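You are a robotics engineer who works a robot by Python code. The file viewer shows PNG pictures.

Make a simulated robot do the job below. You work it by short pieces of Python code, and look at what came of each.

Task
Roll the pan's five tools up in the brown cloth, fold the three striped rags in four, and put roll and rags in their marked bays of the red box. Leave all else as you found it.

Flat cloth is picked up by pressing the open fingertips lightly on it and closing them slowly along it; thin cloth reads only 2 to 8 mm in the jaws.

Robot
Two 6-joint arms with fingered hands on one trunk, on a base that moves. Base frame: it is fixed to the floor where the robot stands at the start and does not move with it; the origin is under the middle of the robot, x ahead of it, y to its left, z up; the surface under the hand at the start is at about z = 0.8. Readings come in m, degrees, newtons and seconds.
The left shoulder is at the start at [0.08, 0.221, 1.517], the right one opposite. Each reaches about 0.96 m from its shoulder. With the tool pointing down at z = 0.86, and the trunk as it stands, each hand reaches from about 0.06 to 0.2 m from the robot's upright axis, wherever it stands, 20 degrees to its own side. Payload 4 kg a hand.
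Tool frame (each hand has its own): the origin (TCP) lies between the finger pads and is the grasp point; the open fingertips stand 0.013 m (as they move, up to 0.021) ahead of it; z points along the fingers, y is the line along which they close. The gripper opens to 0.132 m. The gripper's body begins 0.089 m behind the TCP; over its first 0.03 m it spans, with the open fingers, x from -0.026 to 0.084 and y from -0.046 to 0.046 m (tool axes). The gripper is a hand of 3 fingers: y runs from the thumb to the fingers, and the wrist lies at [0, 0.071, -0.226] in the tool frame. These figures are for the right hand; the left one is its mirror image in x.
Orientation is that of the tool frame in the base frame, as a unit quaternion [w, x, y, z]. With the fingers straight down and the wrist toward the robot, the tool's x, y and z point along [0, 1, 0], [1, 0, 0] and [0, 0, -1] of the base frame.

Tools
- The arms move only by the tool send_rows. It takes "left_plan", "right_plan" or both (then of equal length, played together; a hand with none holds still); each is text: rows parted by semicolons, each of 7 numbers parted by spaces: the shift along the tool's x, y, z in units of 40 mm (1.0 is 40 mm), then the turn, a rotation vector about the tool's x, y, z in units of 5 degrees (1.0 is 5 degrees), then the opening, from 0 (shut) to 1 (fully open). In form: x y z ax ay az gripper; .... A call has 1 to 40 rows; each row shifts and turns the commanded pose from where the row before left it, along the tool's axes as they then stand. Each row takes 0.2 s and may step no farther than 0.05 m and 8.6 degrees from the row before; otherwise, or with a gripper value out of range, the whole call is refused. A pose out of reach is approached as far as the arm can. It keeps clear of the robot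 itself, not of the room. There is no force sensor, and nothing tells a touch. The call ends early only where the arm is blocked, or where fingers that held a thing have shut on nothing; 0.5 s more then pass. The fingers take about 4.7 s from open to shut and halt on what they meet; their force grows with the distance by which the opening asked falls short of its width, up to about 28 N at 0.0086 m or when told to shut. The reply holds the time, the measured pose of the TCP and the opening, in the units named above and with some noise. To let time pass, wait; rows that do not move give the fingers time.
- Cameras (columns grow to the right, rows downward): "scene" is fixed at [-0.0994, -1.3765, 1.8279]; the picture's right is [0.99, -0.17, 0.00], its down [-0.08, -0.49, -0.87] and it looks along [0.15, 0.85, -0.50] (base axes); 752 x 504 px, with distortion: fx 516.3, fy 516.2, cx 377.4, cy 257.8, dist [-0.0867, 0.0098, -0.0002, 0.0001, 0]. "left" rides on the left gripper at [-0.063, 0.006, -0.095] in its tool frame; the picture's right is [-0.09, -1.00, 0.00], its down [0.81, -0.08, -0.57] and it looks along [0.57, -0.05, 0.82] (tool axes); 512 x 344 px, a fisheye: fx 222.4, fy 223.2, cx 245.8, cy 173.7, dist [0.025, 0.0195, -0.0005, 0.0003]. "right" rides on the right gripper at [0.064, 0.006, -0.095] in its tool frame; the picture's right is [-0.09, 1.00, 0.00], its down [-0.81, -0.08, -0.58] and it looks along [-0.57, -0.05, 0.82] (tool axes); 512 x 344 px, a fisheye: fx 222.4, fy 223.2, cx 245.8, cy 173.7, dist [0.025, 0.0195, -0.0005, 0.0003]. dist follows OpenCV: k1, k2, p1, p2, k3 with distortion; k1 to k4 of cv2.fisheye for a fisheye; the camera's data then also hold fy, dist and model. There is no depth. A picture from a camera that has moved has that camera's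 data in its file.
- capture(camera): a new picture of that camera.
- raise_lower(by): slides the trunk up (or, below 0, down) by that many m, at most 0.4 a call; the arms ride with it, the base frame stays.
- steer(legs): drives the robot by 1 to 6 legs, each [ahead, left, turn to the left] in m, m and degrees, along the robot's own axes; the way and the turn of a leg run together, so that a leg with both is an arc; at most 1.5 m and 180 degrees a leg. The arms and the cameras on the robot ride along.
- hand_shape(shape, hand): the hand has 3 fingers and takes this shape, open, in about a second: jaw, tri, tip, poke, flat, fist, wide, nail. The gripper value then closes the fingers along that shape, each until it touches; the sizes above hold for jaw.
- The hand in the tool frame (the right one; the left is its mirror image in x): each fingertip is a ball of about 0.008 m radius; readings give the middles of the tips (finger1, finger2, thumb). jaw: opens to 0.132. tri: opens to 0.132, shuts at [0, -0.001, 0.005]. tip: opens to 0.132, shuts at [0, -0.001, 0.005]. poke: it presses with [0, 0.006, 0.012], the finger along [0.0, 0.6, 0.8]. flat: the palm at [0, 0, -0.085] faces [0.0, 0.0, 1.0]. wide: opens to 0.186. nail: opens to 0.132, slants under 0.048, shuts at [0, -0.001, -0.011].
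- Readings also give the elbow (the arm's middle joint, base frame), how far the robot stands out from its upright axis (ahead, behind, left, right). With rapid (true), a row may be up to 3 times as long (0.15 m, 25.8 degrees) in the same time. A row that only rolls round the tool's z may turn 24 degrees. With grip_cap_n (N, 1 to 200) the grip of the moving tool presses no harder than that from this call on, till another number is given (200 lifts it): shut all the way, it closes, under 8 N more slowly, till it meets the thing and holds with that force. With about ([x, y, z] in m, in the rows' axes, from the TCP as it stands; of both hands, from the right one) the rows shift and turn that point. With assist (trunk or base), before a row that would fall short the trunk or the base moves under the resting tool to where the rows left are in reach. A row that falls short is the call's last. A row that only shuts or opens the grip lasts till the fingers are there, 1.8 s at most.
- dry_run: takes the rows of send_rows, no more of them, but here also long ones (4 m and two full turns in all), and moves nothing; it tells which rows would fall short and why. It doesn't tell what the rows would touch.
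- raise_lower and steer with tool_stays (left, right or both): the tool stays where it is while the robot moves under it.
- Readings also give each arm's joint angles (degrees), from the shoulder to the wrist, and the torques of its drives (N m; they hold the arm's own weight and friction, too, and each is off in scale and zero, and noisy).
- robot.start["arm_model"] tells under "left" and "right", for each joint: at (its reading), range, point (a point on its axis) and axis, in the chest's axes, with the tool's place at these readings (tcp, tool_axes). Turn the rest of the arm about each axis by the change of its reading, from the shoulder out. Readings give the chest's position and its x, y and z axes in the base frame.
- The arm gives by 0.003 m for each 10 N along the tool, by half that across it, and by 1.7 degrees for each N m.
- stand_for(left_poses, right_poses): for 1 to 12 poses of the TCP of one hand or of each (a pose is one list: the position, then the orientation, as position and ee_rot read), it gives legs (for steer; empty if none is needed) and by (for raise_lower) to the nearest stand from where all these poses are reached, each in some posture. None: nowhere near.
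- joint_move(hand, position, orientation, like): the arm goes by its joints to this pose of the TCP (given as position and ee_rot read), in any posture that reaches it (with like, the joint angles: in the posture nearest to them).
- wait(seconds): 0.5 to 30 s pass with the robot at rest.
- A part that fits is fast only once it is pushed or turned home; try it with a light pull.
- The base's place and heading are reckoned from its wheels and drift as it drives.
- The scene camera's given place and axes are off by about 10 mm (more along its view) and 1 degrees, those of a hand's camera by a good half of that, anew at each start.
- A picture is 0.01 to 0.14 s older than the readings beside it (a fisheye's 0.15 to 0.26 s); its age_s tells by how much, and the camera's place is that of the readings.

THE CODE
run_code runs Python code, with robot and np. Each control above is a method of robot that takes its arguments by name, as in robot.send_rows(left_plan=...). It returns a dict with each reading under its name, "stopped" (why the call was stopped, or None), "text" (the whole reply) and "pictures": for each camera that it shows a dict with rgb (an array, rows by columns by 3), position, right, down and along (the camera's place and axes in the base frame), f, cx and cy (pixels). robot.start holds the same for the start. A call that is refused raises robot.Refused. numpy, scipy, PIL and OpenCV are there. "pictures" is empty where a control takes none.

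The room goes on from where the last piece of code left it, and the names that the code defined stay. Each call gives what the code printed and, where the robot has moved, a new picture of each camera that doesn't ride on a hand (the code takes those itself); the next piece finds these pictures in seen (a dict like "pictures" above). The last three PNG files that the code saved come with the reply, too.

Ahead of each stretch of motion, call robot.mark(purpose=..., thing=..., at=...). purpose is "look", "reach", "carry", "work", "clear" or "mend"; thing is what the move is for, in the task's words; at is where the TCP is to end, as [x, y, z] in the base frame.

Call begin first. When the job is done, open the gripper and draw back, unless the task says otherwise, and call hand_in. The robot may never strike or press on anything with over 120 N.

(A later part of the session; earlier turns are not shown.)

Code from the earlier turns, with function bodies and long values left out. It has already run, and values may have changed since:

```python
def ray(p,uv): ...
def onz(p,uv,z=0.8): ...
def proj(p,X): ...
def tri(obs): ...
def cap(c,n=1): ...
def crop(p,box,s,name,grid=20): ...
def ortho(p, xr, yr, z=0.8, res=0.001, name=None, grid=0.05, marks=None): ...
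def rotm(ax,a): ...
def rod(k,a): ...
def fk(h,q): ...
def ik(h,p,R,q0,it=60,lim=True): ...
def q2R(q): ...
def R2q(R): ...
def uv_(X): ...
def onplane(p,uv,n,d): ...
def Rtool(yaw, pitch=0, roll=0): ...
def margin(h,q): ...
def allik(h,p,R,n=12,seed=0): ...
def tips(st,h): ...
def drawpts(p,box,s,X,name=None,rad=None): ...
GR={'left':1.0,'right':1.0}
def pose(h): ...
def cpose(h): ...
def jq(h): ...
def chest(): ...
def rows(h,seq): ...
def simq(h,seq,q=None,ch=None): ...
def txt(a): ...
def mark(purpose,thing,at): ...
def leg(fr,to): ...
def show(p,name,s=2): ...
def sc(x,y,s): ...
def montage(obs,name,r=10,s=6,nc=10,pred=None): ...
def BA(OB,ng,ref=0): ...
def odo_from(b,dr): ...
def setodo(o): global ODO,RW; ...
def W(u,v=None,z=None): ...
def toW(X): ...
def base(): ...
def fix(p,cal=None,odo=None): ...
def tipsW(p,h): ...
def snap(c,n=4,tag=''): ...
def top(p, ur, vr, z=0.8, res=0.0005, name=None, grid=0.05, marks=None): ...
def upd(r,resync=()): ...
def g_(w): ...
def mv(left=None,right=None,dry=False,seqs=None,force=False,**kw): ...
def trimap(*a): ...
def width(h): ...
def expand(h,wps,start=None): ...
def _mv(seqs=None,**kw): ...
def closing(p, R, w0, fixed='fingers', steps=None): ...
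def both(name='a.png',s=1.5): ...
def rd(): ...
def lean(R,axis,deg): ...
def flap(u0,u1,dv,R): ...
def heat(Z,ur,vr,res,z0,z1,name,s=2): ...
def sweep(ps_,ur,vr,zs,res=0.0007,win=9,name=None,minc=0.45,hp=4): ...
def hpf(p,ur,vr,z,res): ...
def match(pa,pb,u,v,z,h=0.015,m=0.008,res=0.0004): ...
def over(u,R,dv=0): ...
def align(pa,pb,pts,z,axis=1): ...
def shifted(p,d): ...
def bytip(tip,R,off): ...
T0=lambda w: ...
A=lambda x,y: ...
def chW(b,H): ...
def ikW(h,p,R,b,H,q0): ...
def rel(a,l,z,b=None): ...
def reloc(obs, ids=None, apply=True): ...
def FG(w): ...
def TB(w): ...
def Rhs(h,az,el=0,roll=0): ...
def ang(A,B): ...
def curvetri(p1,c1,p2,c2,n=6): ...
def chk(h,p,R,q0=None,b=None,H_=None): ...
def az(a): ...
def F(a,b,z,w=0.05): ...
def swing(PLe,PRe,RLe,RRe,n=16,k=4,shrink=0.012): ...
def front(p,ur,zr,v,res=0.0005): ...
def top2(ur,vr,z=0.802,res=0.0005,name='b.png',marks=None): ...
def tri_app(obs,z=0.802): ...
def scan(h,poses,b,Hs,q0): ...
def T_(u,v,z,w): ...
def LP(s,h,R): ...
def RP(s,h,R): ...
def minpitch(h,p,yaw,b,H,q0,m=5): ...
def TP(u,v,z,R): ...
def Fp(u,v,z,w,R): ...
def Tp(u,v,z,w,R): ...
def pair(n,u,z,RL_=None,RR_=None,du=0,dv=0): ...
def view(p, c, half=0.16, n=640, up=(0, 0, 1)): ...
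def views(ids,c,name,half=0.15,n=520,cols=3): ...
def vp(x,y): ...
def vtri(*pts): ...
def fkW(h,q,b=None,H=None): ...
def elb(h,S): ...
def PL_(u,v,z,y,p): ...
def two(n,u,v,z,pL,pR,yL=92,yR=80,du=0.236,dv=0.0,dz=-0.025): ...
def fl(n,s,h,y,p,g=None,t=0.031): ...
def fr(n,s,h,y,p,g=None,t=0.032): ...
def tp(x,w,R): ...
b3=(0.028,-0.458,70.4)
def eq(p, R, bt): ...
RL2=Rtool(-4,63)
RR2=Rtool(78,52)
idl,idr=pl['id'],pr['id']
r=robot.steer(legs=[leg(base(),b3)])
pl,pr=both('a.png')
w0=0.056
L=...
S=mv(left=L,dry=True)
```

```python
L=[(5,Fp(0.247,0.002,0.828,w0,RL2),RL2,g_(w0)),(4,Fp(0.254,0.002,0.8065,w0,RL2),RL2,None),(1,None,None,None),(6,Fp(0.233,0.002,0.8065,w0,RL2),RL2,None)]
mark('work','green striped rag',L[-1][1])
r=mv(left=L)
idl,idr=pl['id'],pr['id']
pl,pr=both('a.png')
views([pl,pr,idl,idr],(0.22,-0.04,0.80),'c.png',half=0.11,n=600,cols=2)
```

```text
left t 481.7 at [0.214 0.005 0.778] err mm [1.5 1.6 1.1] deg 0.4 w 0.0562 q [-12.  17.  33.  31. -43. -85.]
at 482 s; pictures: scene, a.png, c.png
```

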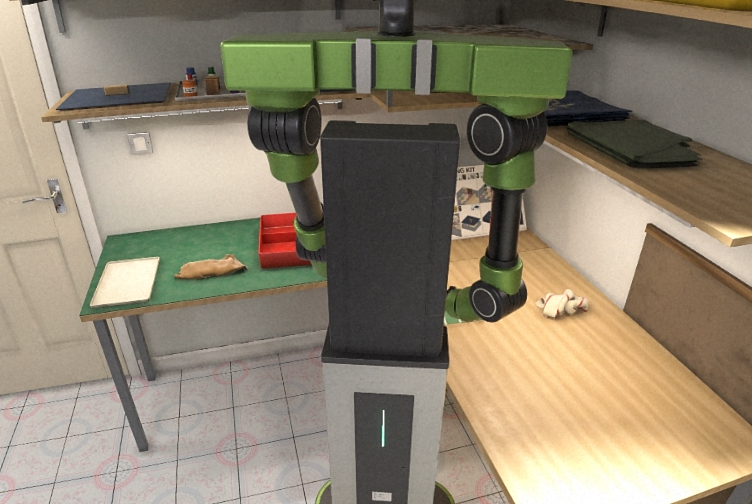

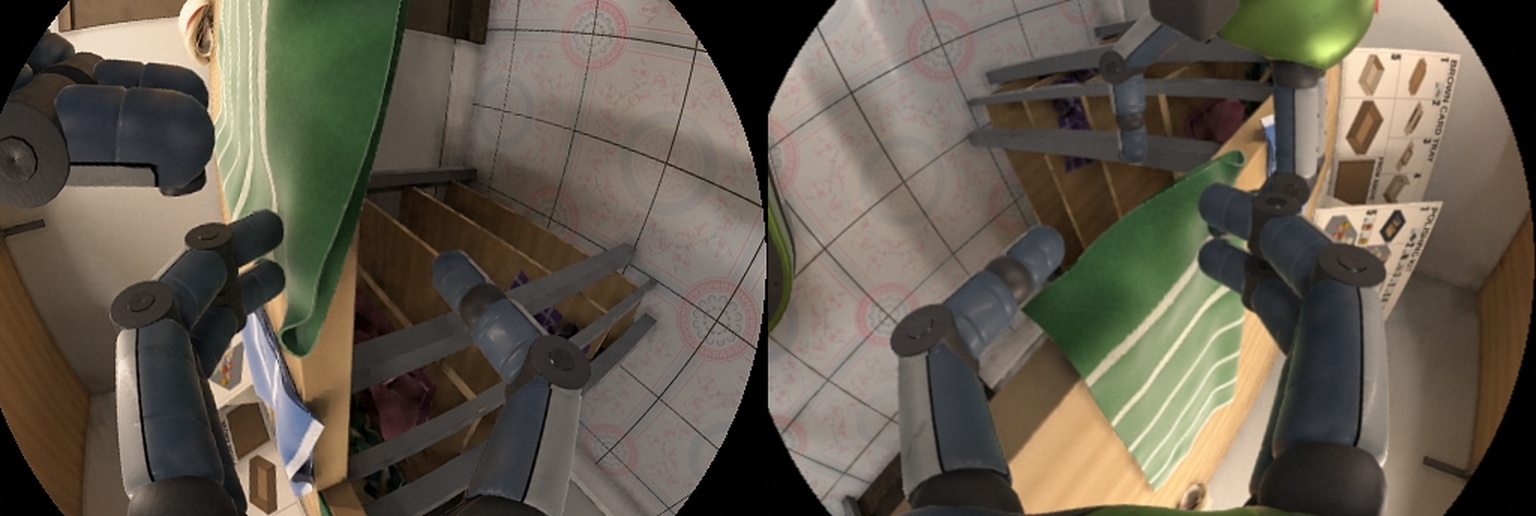

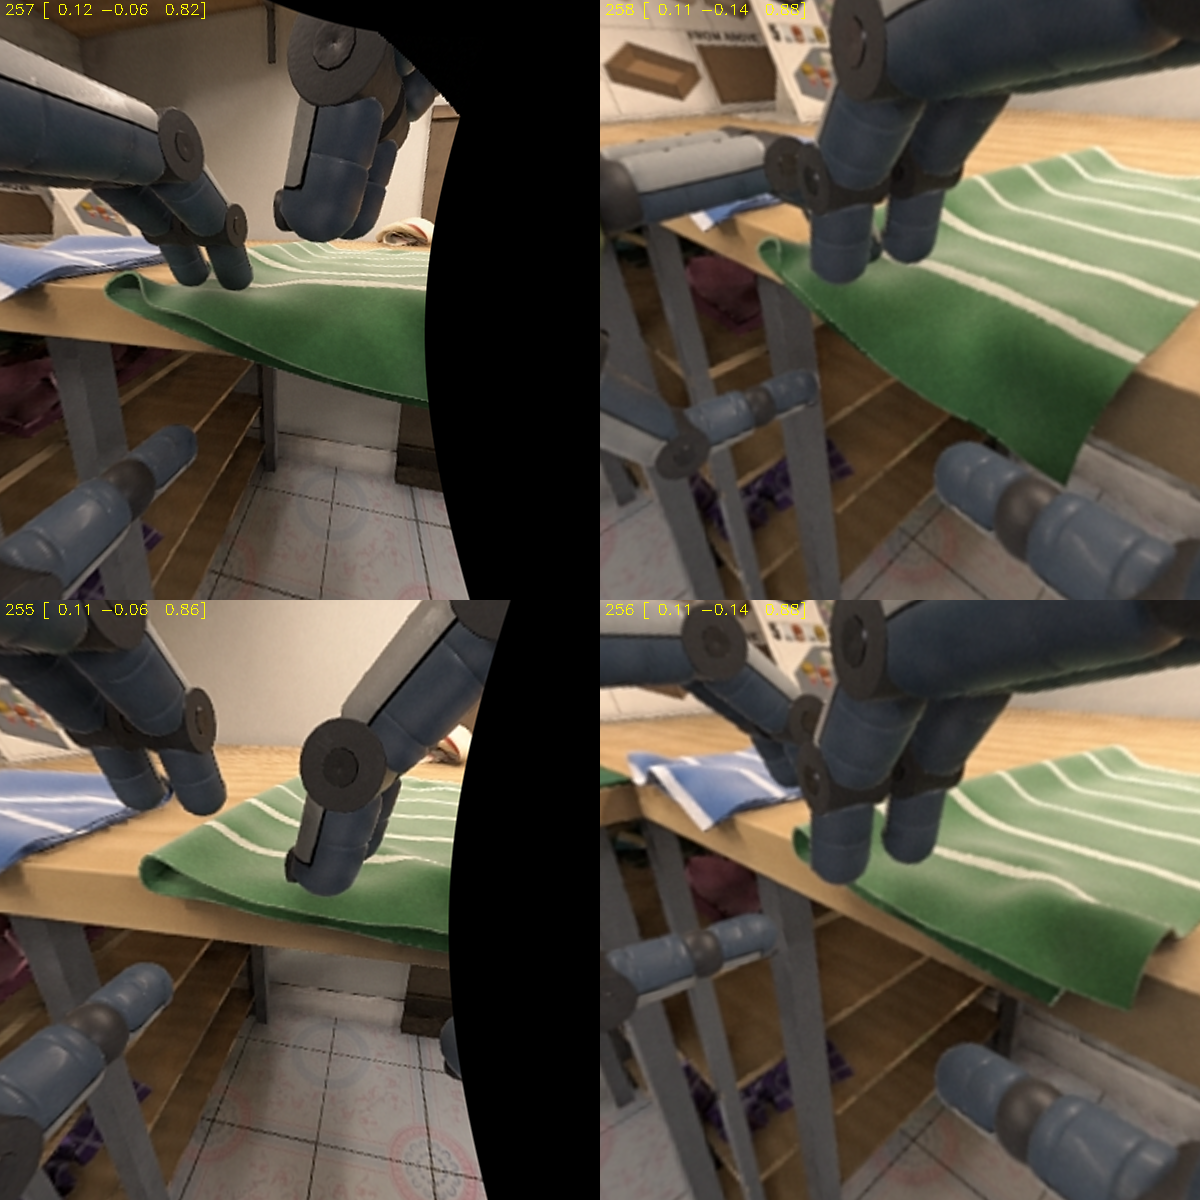

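```python
L=[(2,Tp(0.201,0.004,0.750,w0,RL2),RL2,None),(3,Tp(0.2175,0.004,0.756,w0,RL2),RL2,None),(8,Tp(0.2185,0.004,0.790,0.012,RL2),RL2,g_(0.012)),(3,Tp(0.218,0.004,0.802,0.0,RL2),RL2,0.0),(2,None,None,0.0)]
mark('reach','green striped rag',L[-2][1])
r=mv(left=L,grip_cap_n=24)
idl,idr=pl['id'],pr['id']
pl,pr=both('a.png')
views([pl,pr,idl,idr],(0.22,-0.05,0.79),'c.png',half=0.11,n=600,cols=2)
```

```text
left t 486.0 at [0.218 0.004 0.811] err mm [-0.1  0.1 -0.4] deg 0.3 w 0.0094 q [-12.  10.  50.  26. -52. -76.]
at 486 s; pictures: scene, a.png, c.png
```

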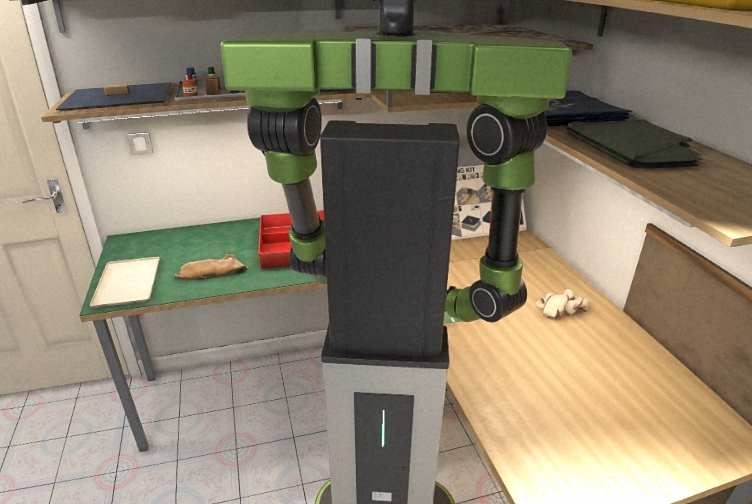

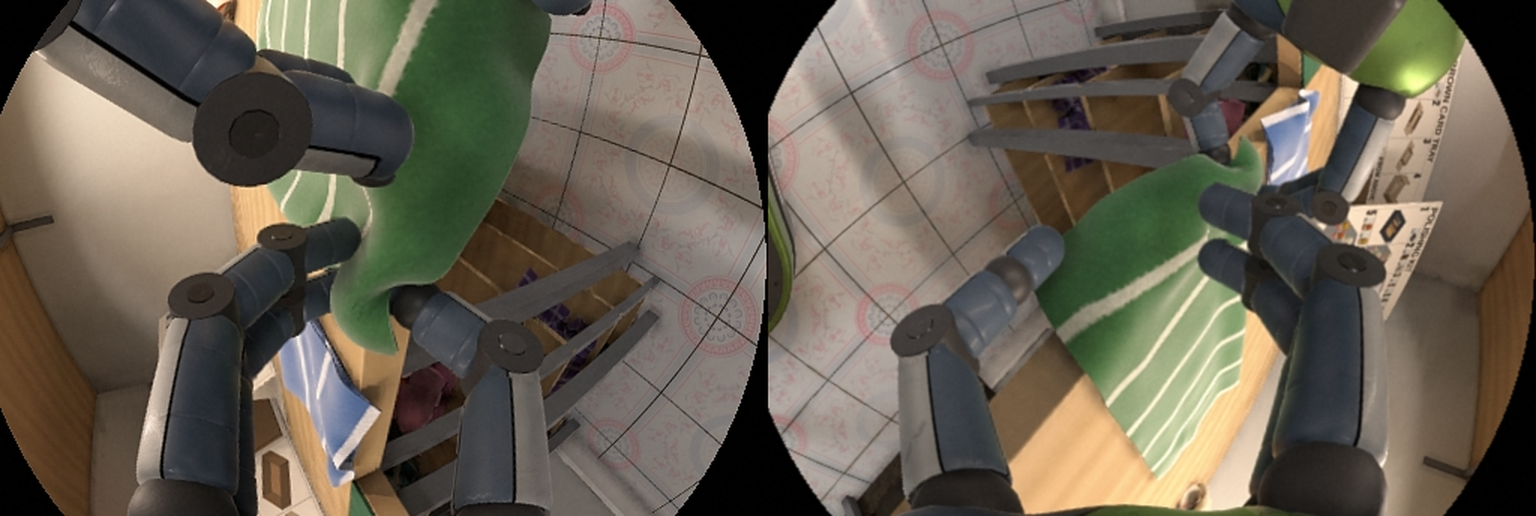

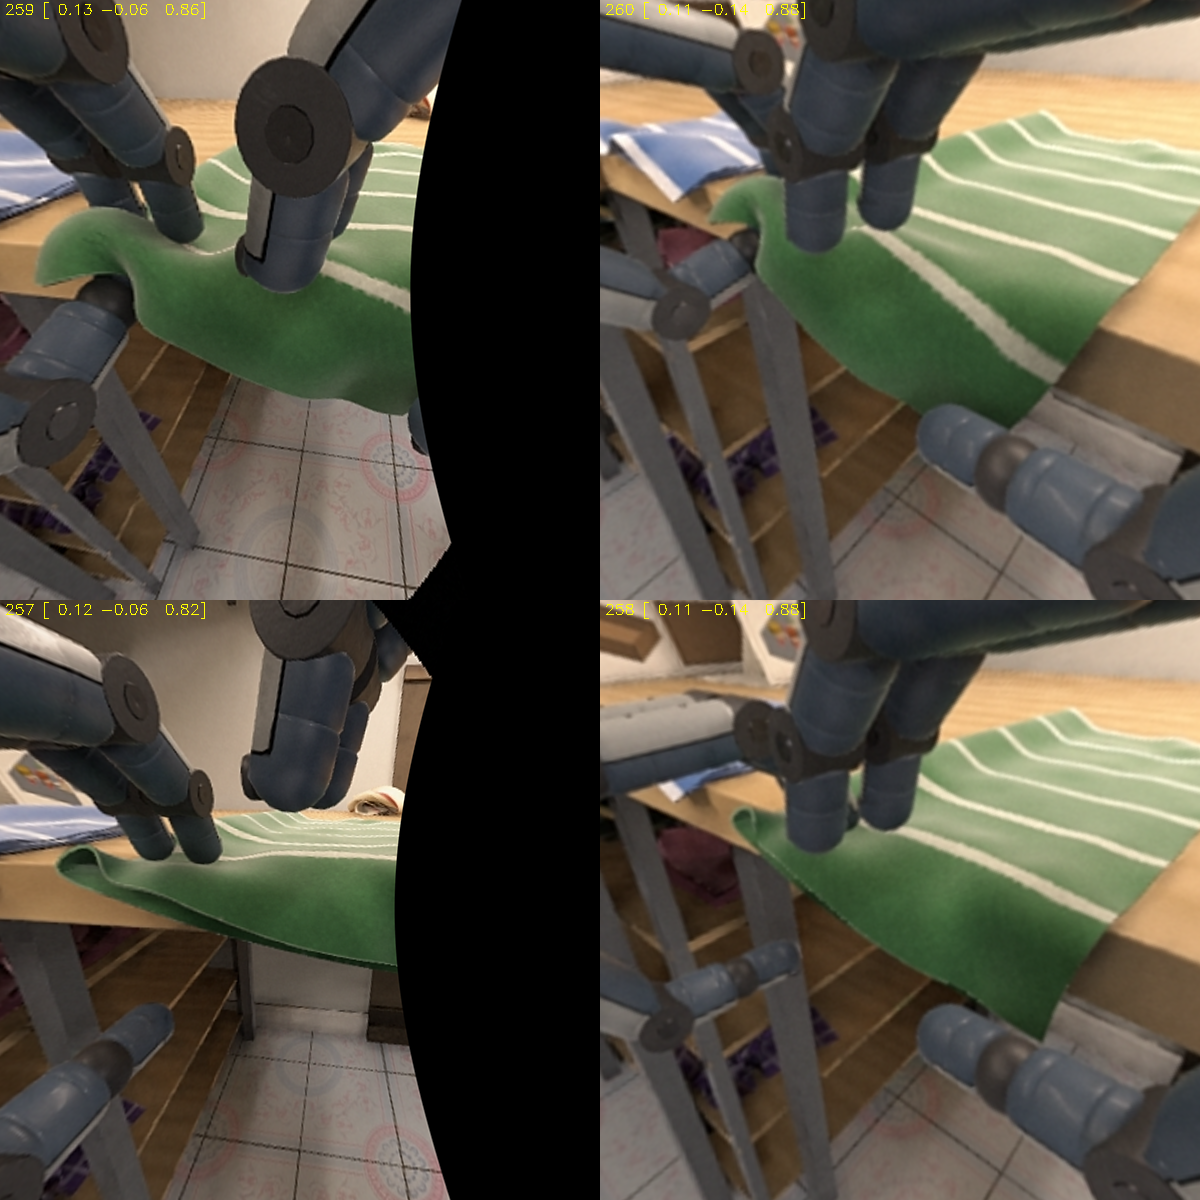

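```python
print(rd() if False else '', width('left'), GR)
views([pl,pr],(0.22,-0.075,0.78),'c.png',half=0.075,n=760,cols=2)
crop(pl,(180,100,340,260),7,'b.png',grid=10)
```

```text
0.0094 {'left': 0.0, 'right': 0.3787878787878788}
at 486 s; pictures: c.png, b.png
```

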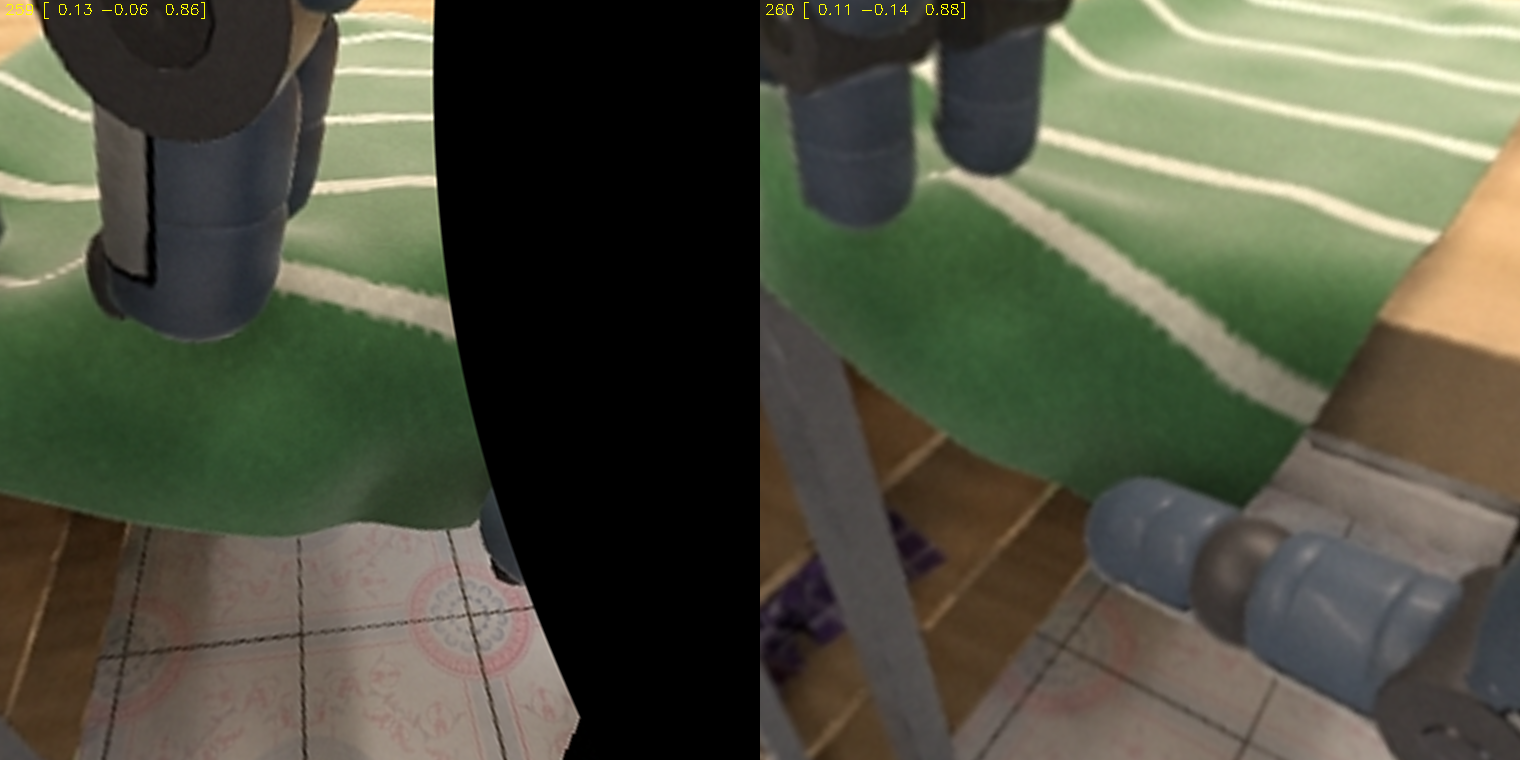

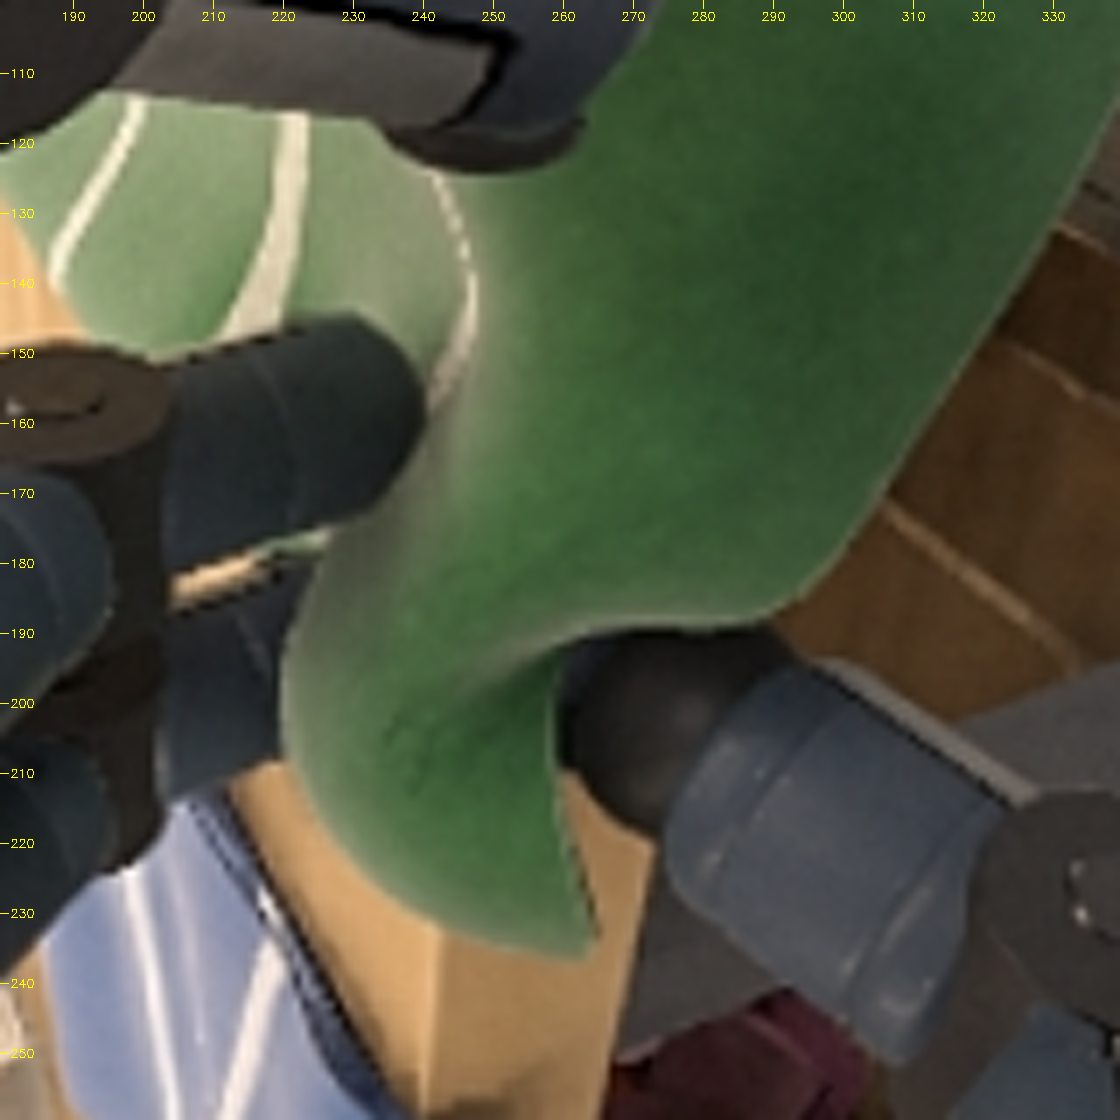

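```python
rd()
p,uv=vp(1435,240);print('S4 end',onz(p,uv,0.803))
p,uv=vp(1497,158);print('S3 end',onz(p,uv,0.803))
p,uv=vp(1380,320);print('edge',onz(p,uv,0.799))
ps=snap('scene',6)
top(pr,(0.15,0.55),(-0.2,0.1),0.803,0.0005,'b.png');
```

```text
left tipsW [[0.2241, -0.0085, 0.8173], [0.2252, 0.0151, 0.8184], [0.2162, 0.0049, 0.8052]] tool [[-0.0122, 0.0082, 0.0031], [0.0114, 0.009, 0.0022], [0.0007, -0.0065, 0.0008]] tq [0.12, 11.01, -0.48, 5.88, 0.38, 0.15, -0.04]
right tipsW [[0.1811, -0.0515, 0.8332], [0.2053, -0.0561, 0.8323], [0.1845, -0.095, 0.7807]] tool [[0.0124, 0.0332, 0.0045], [-0.0122, 0.0328, 0.0055], [0.0002, -0.0339, 0.0039]] tq [3.02, 6.25, 0.27, 5.78, -0.5, 0.0, -0.06]
S4 end [[ 0.261 -0.117  0.803]]
S3 end [[ 0.308 -0.12   0.803]]
edge [[ 0.235 -0.115  0.799]]
at 486 s; pictures: b.png
```

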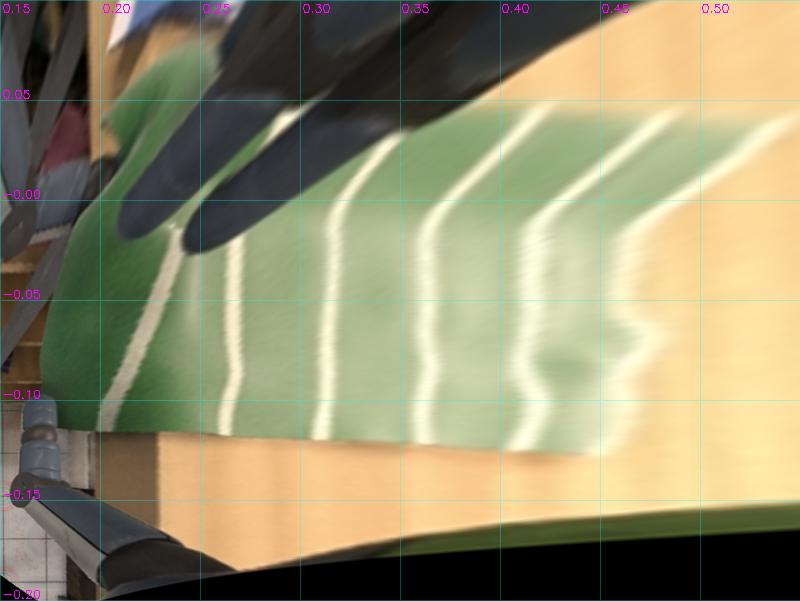

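```python
Rm=Rtool(84,36);w1=0.05
pL0,_=cpose('left')
R_=[(4,Tp(0.18,-0.11,0.835,w1,RR2),RR2,None),(5,Tp(0.29,-0.095,0.85,w1,Rtool(82,44)),Rtool(82,44),None),(6,Tp(0.425,-0.025,0.835,w1,Rm),Rm,None),(4,Tp(0.432,-0.016,0.8065,w1,Rm),Rm,None),(1,None,None,None),(6,Tp(0.462,-0.016,0.8065,w1,Rm),Rm,None),(3,Tp(0.462,-0.02,0.835,w1,Rm),Rm,None)]
L=[(15,None,None,None),(5,pL0+[0.001,0,0.017],None,None),(6,pL0+[0.029,0,0.019],None,None),(3,None,None,None)]
S=mv(left=L,right=R_,dry=True)
top(pr,(0.3,0.6),(-0.2,0.1),0.812,0.0005,'b.png');
```

```text
left n 29 step 0.007 rot 0.0 ikerr 0.0001@23 margin [ 91.  74.  48. 138.  60.  95.] dq 2 qend [-16.  11.  53.  24. -54. -71.]
right n 29 step 0.033 rot 1.8 ikerr 0.0001@26 margin [ 62.  49.  50. 156.  30. 133.] dq 8 qend [  7.  10.  70.  -1. -83. -20.]
at 486 s; pictures: scene, b.png
```

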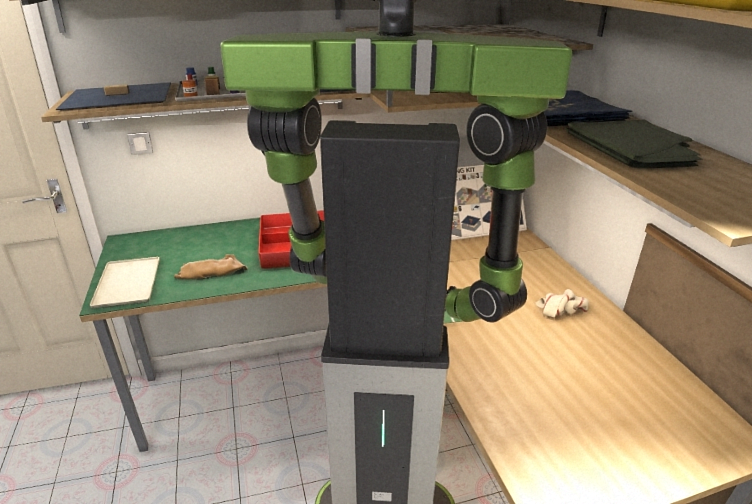

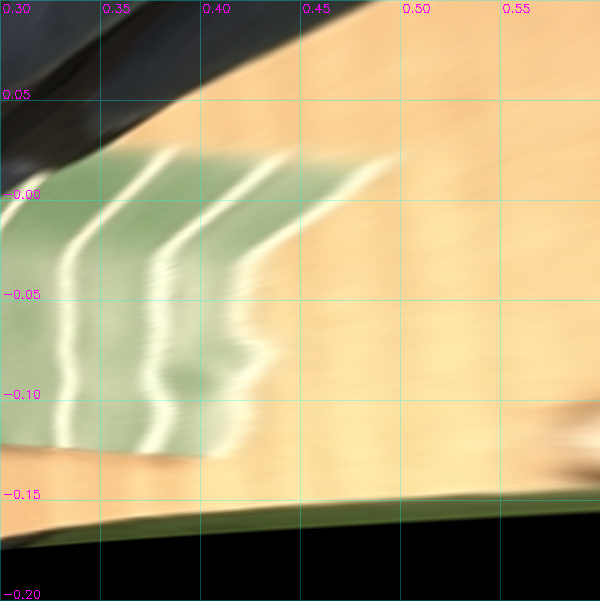

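```python
R_=[(4,Tp(0.18,-0.11,0.835,w1,RR2),RR2,None),(5,Tp(0.29,-0.095,0.85,w1,Rtool(82,44)),Rtool(82,44),None),(7,Tp(0.432,-0.012,0.832,w1,Rm),Rm,None)]
mark('mend','green striped rag',R_[-1][1])
r=mv(right=R_)
pl,pr=both('a.png')
top2((0.12,0.56),(-0.22,0.14),0.806)
```

```text
right t 489.8 at [0.435 0.014 0.855] err mm [ 0.6  0.7 -0. ] deg 0.2 w 0.0503 q [  3.   9.  71.  -1. -84. -17.]
at 490 s; pictures: scene, a.png, b.png
```

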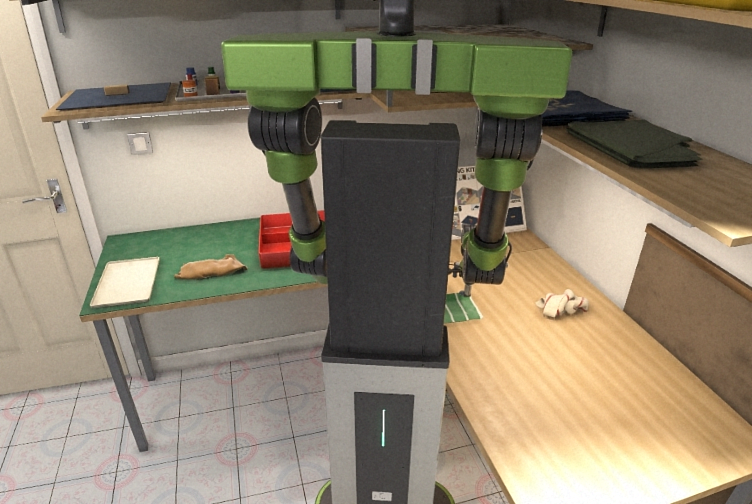

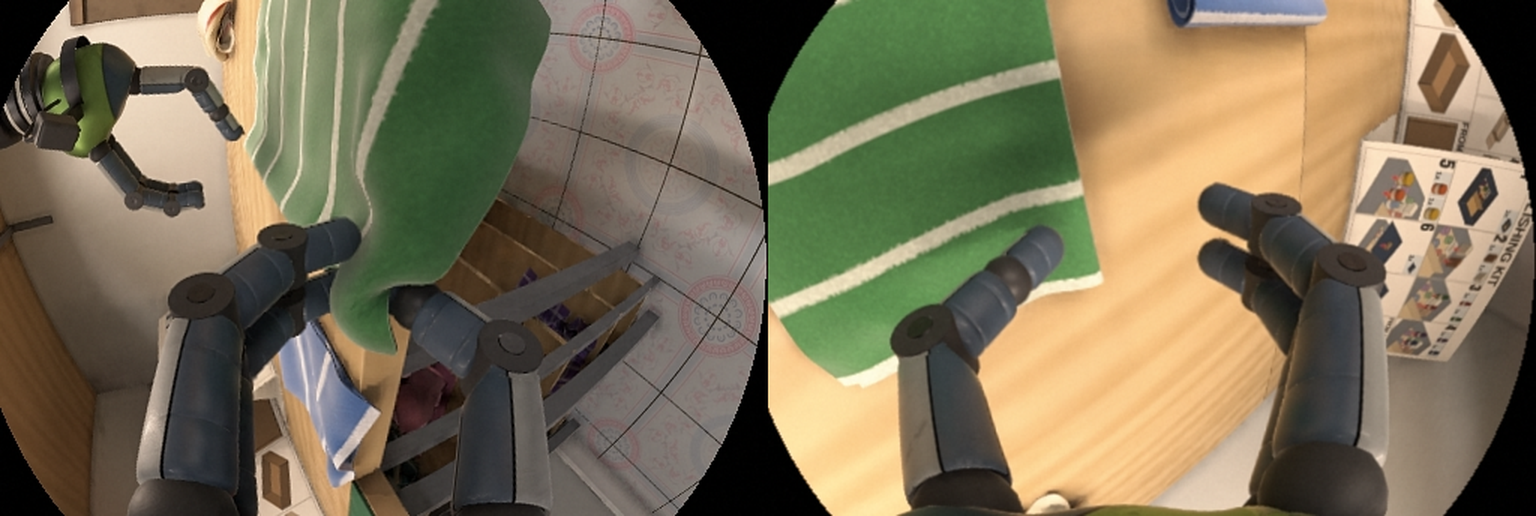

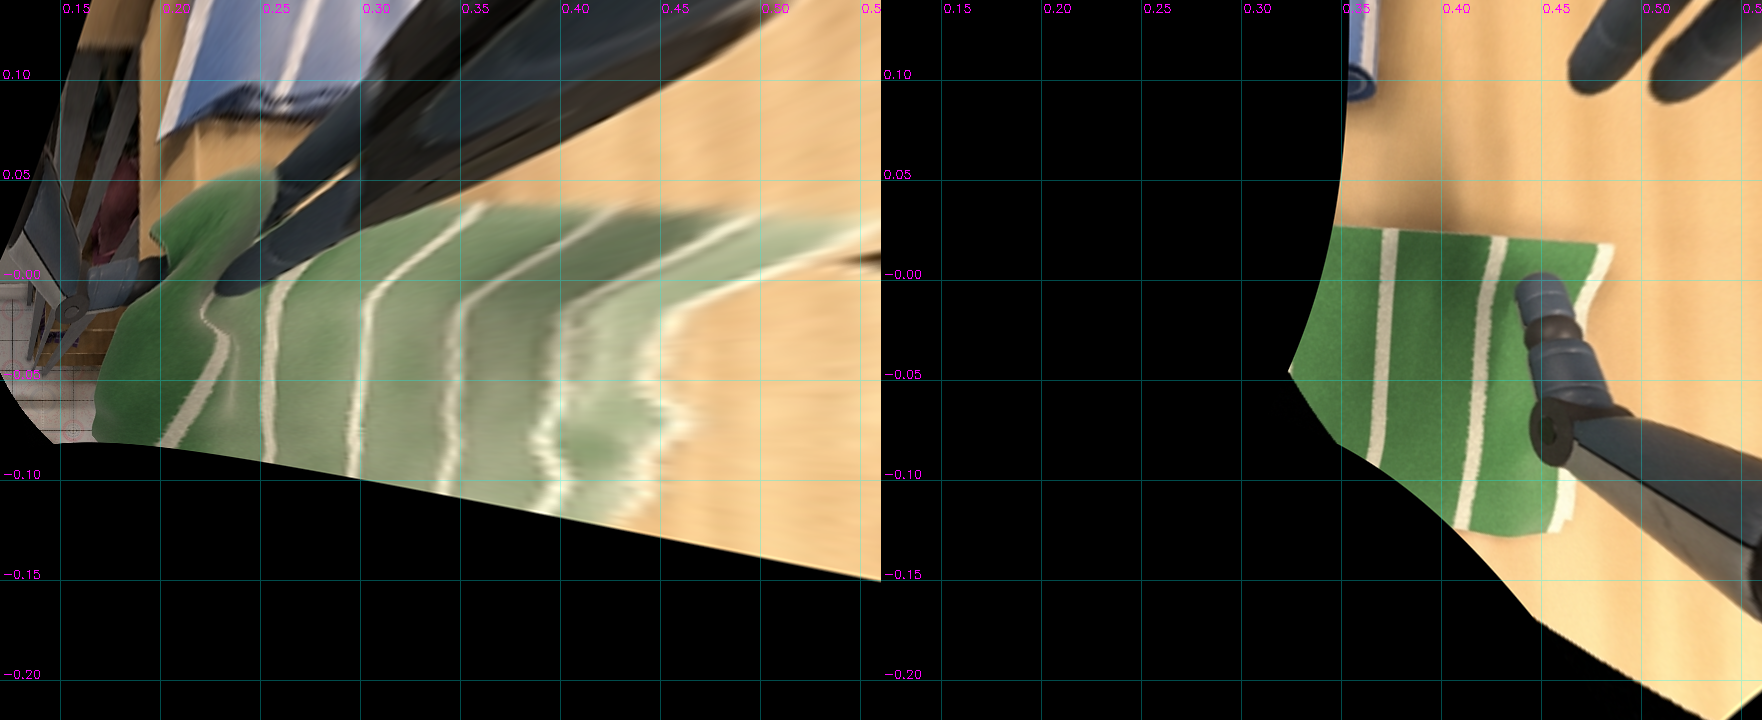

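```python
R_=[(4,Tp(0.438,-0.006,0.8068,w1,Rm),Rm,None),(1,None,None,None),(6,Tp(0.468,-0.007,0.8068,w1,Rm),Rm,None),(1,None,None,None),(3,Tp(0.468,-0.008,0.84,w1,Rm),Rm,None)]
L=[(5,pL0+[0.002,0,0.016],None,None),(6,pL0+[0.030,0,0.018],None,None),(4,None,None,None)]
mark('mend','green striped rag',R_[2][1])
r=mv(left=L,right=R_)
pl,pr=both('a.png')
top2((0.12,0.56),(-0.22,0.14),0.804)
```

```text
left t 493.4 at [0.249 0.005 0.829] err mm [-0.   0.8 -0.4] deg 0.3 w 0.009 q [-16.  10.  53.  24. -54. -71.]
right t 493.4 at [0.471 0.017 0.863] err mm [ 0.1  0.4 -0.6] deg 0.1 w 0.0507 q [  7.  12.  69.  -2. -84. -20.]
at 493 s; pictures: scene, a.png, b.png
```

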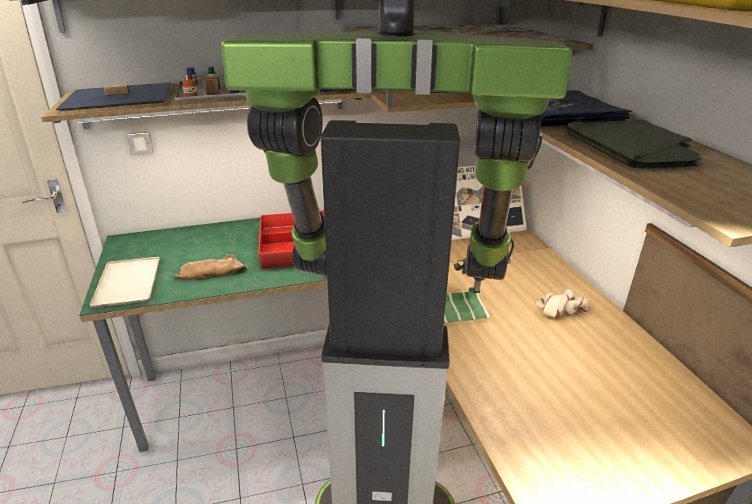

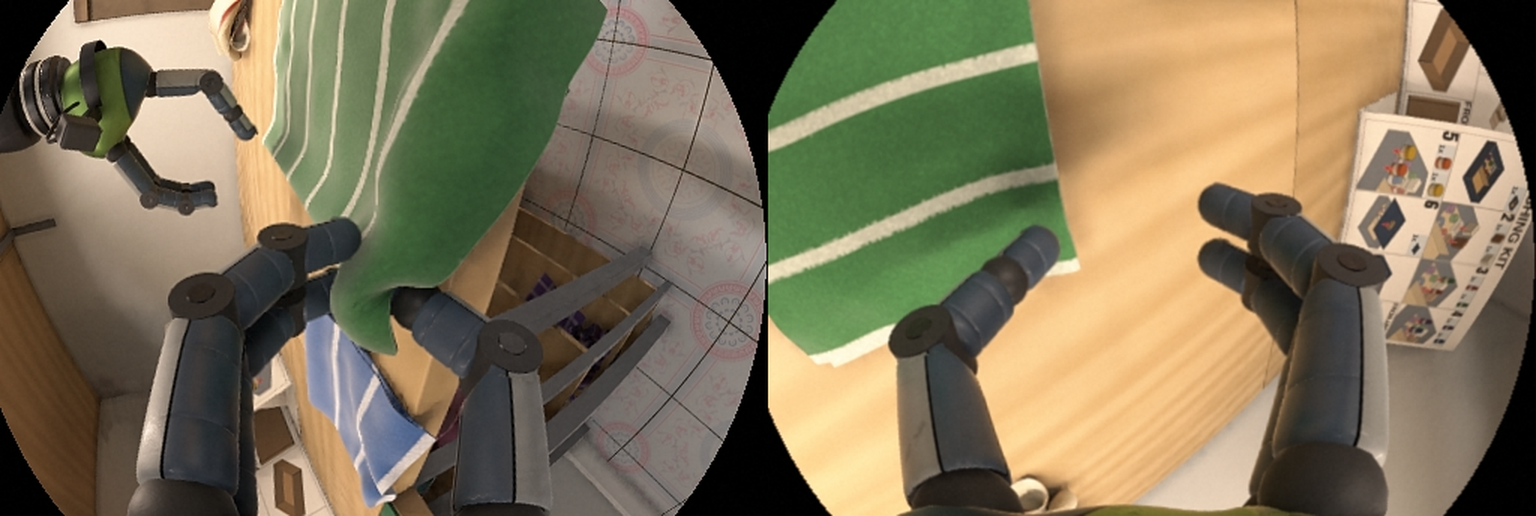

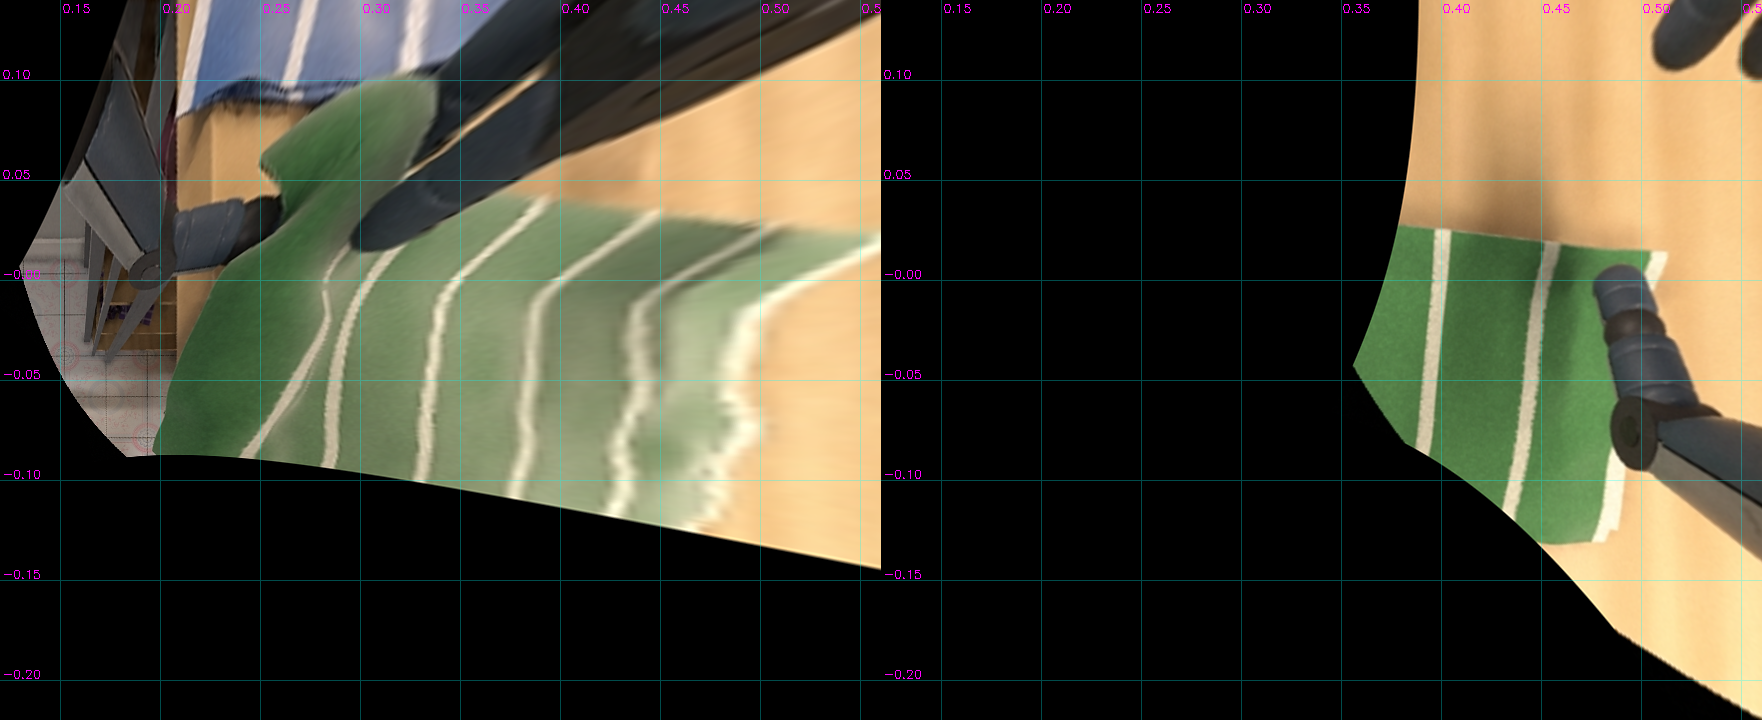

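```python
w1=0.066
R_=[(6,Tp(0.36,-0.075,0.85,0.05,Rtool(82,42)),Rtool(82,42),None),(7,Tp(0.215,-0.15,0.84,w1,Rtool(79,50)),Rtool(79,50),g_(w1)),(2,Tp(0.203,-0.155,0.815,w1,RR2),RR2,None),(5,Tp(0.208,-0.148,0.756,w1,RR2),RR2,None)]
S=mv(right=R_,dry=True)
print([ (s[0]+s[1]@TB(w1)).round(3).tolist() for s in S['right'][8:]])
```

```text
right n 20 step 0.028 rot 1.2 ikerr 0.0000@9 margin [ 63.  43.  46. 156.  31. 133.] dq 7 qend [-42. -17.  81.  -8. -54.  38.]
[[0.29, -0.116, 0.843], [0.266, -0.127, 0.842], [0.244, -0.137, 0.842], [0.227, -0.145, 0.841], [0.215, -0.15, 0.84], [0.207, -0.154, 0.83], [0.203, -0.155, 0.815], [0.203, -0.154, 0.802], [0.205, -0.153, 0.788], [0.206, -0.151, 0.774], [0.207, -0.149, 0.763], [0.208, -0.148, 0.756]]
at 493 s; pictures: scene
```

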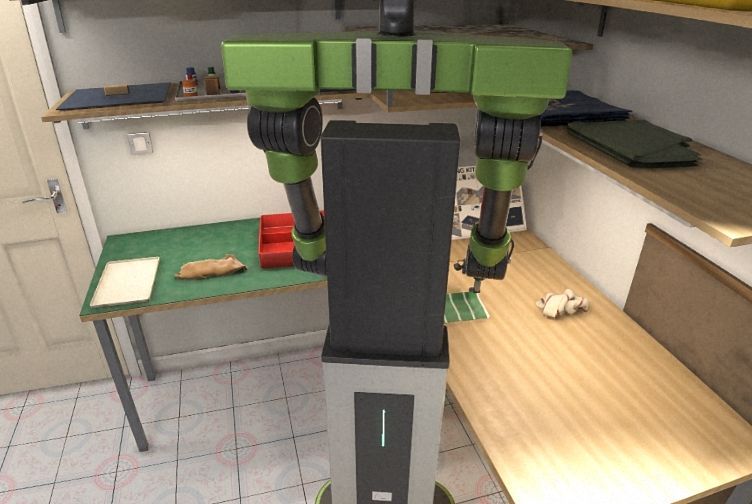

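```python
mark('reach','green striped rag',R_[-1][1])
r=mv(right=R_)
pl,pr=both('a.png')
views([pl,pr],(0.22,-0.085,0.785),'c.png',half=0.075,n=760,cols=2)
```

```text
right t 497.8 at [ 0.213 -0.126  0.791] err mm [ 0.5  0.3 -0.2] deg 0.4 w 0.0655 q [-42. -17.  81.  -9. -54.  39.]
at 498 s; pictures: scene, a.png, c.png
```

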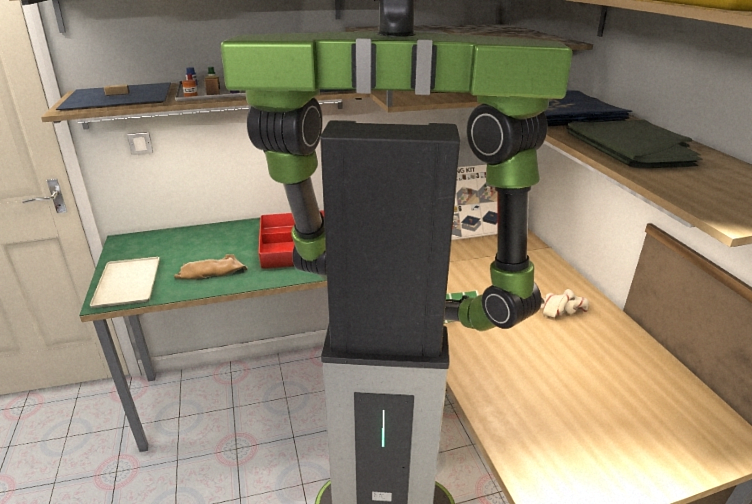

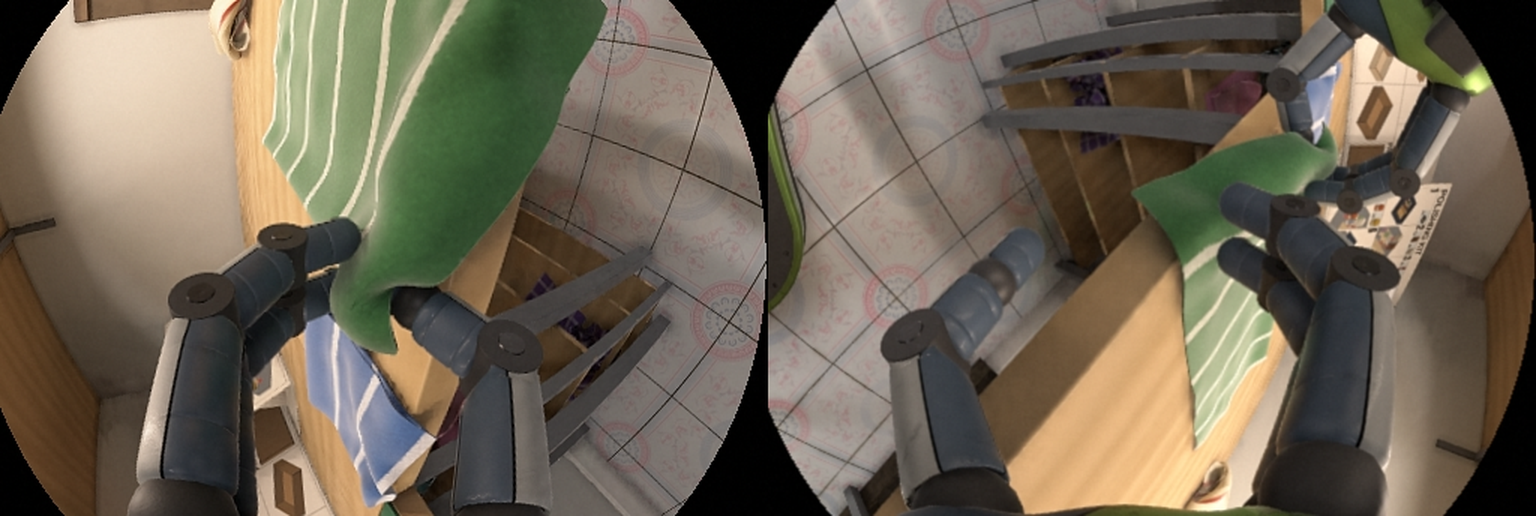

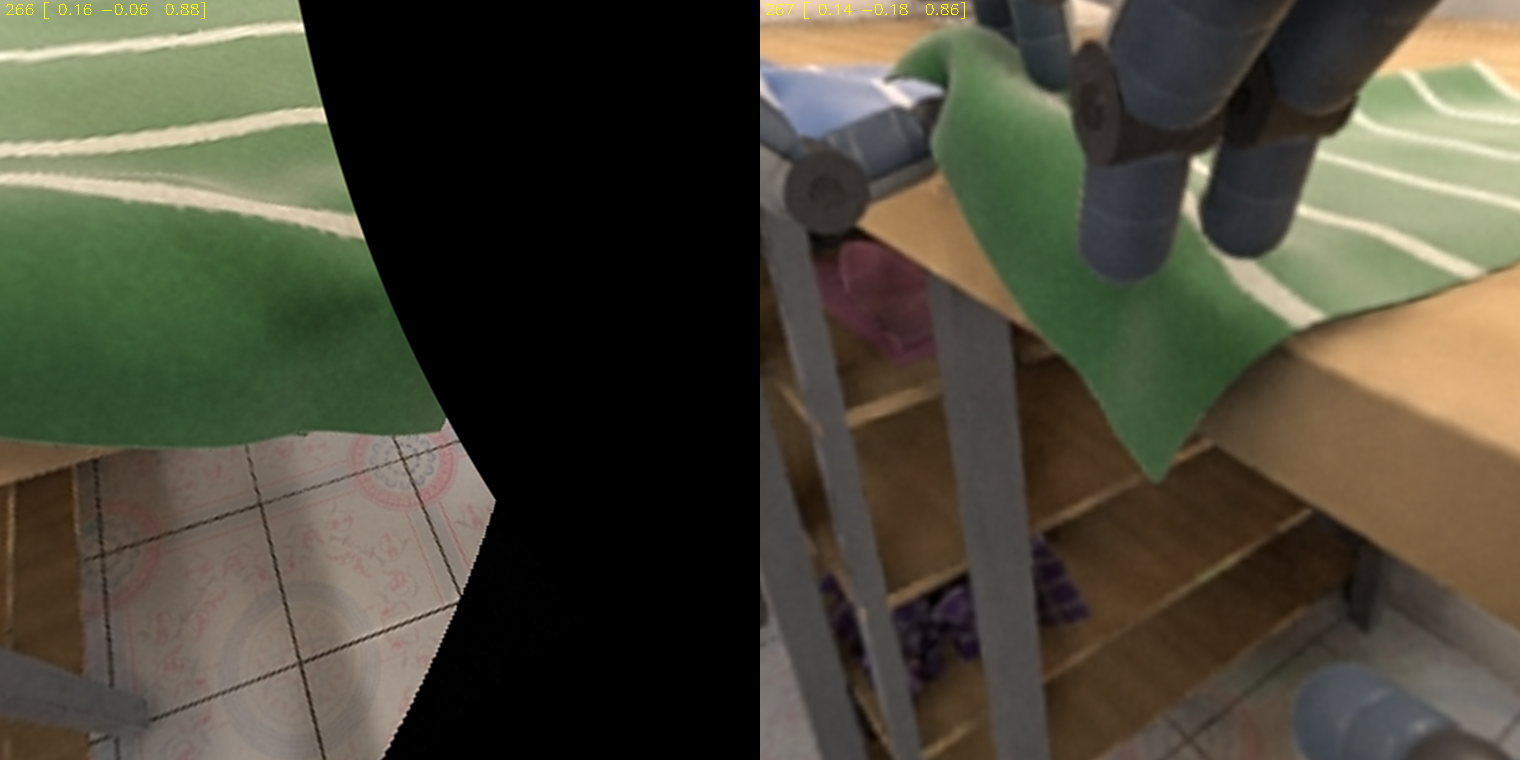

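```python
print('top corner',vtri((442,431),(1158,482)))
for q in [(1310,322),(1475,273)]:
    p,uv=vp(*q);print(q,onz(p,uv,0.804).round(4))
for q in [(1290,345),(1500,445)]:
    p,uv=vp(*q);print('edge',q,onz(p,uv,0.799).round(4))
for q in [(1250,468),(1500,612)]:
    p,uv=vp(*q);print('edge low',q,onz(p,uv,0.769).round(4))
rd()
```

```text
top corner (array([ 0.214, -0.097,  0.769]), [[-1.4, -0.6], [-0.5, -0.9]])
(1310, 322) [[ 0.234 -0.114  0.804]]
(1475, 273) [[ 0.276 -0.12   0.804]]
edge (1290, 345) [[ 0.232 -0.111  0.799]]
edge (1500, 445) [[ 0.231 -0.15   0.799]]
edge low (1250, 468) [[ 0.232 -0.105  0.769]]
edge low (1500, 612) [[ 0.234 -0.156  0.769]]
left tipsW [[0.2539, -0.0079, 0.8354], [0.255, 0.0157, 0.8365], [0.246, 0.0056, 0.8233]] tool [[-0.0122, 0.0082, 0.0031], [0.0114, 0.009, 0.0022], [0.0007, -0.0065, 0.0008]] tq [0.09, 11.19, -0.43, 5.93, 0.44, 0.13, -0.03]
right tipsW [[0.2071, -0.0953, 0.8204], [0.2314, -0.0993, 0.8201], [0.2086, -0.1475, 0.7567]] tool [[0.0122, 0.0403, 0.0043], [-0.0124, 0.0408, 0.0055], [0.0, -0.0411, 0.0038]] tq [2.1, 4.03, 0.07, 5.69, -0.62, 0.04, 0.03]
at 498 s; pictures: none, as the robot has not moved
```

```python
views([pl,pr],(0.225,-0.05,0.795),'c.png',half=0.075,n=760,cols=2)
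```

```text
at 498 s; pictures: c.png
```

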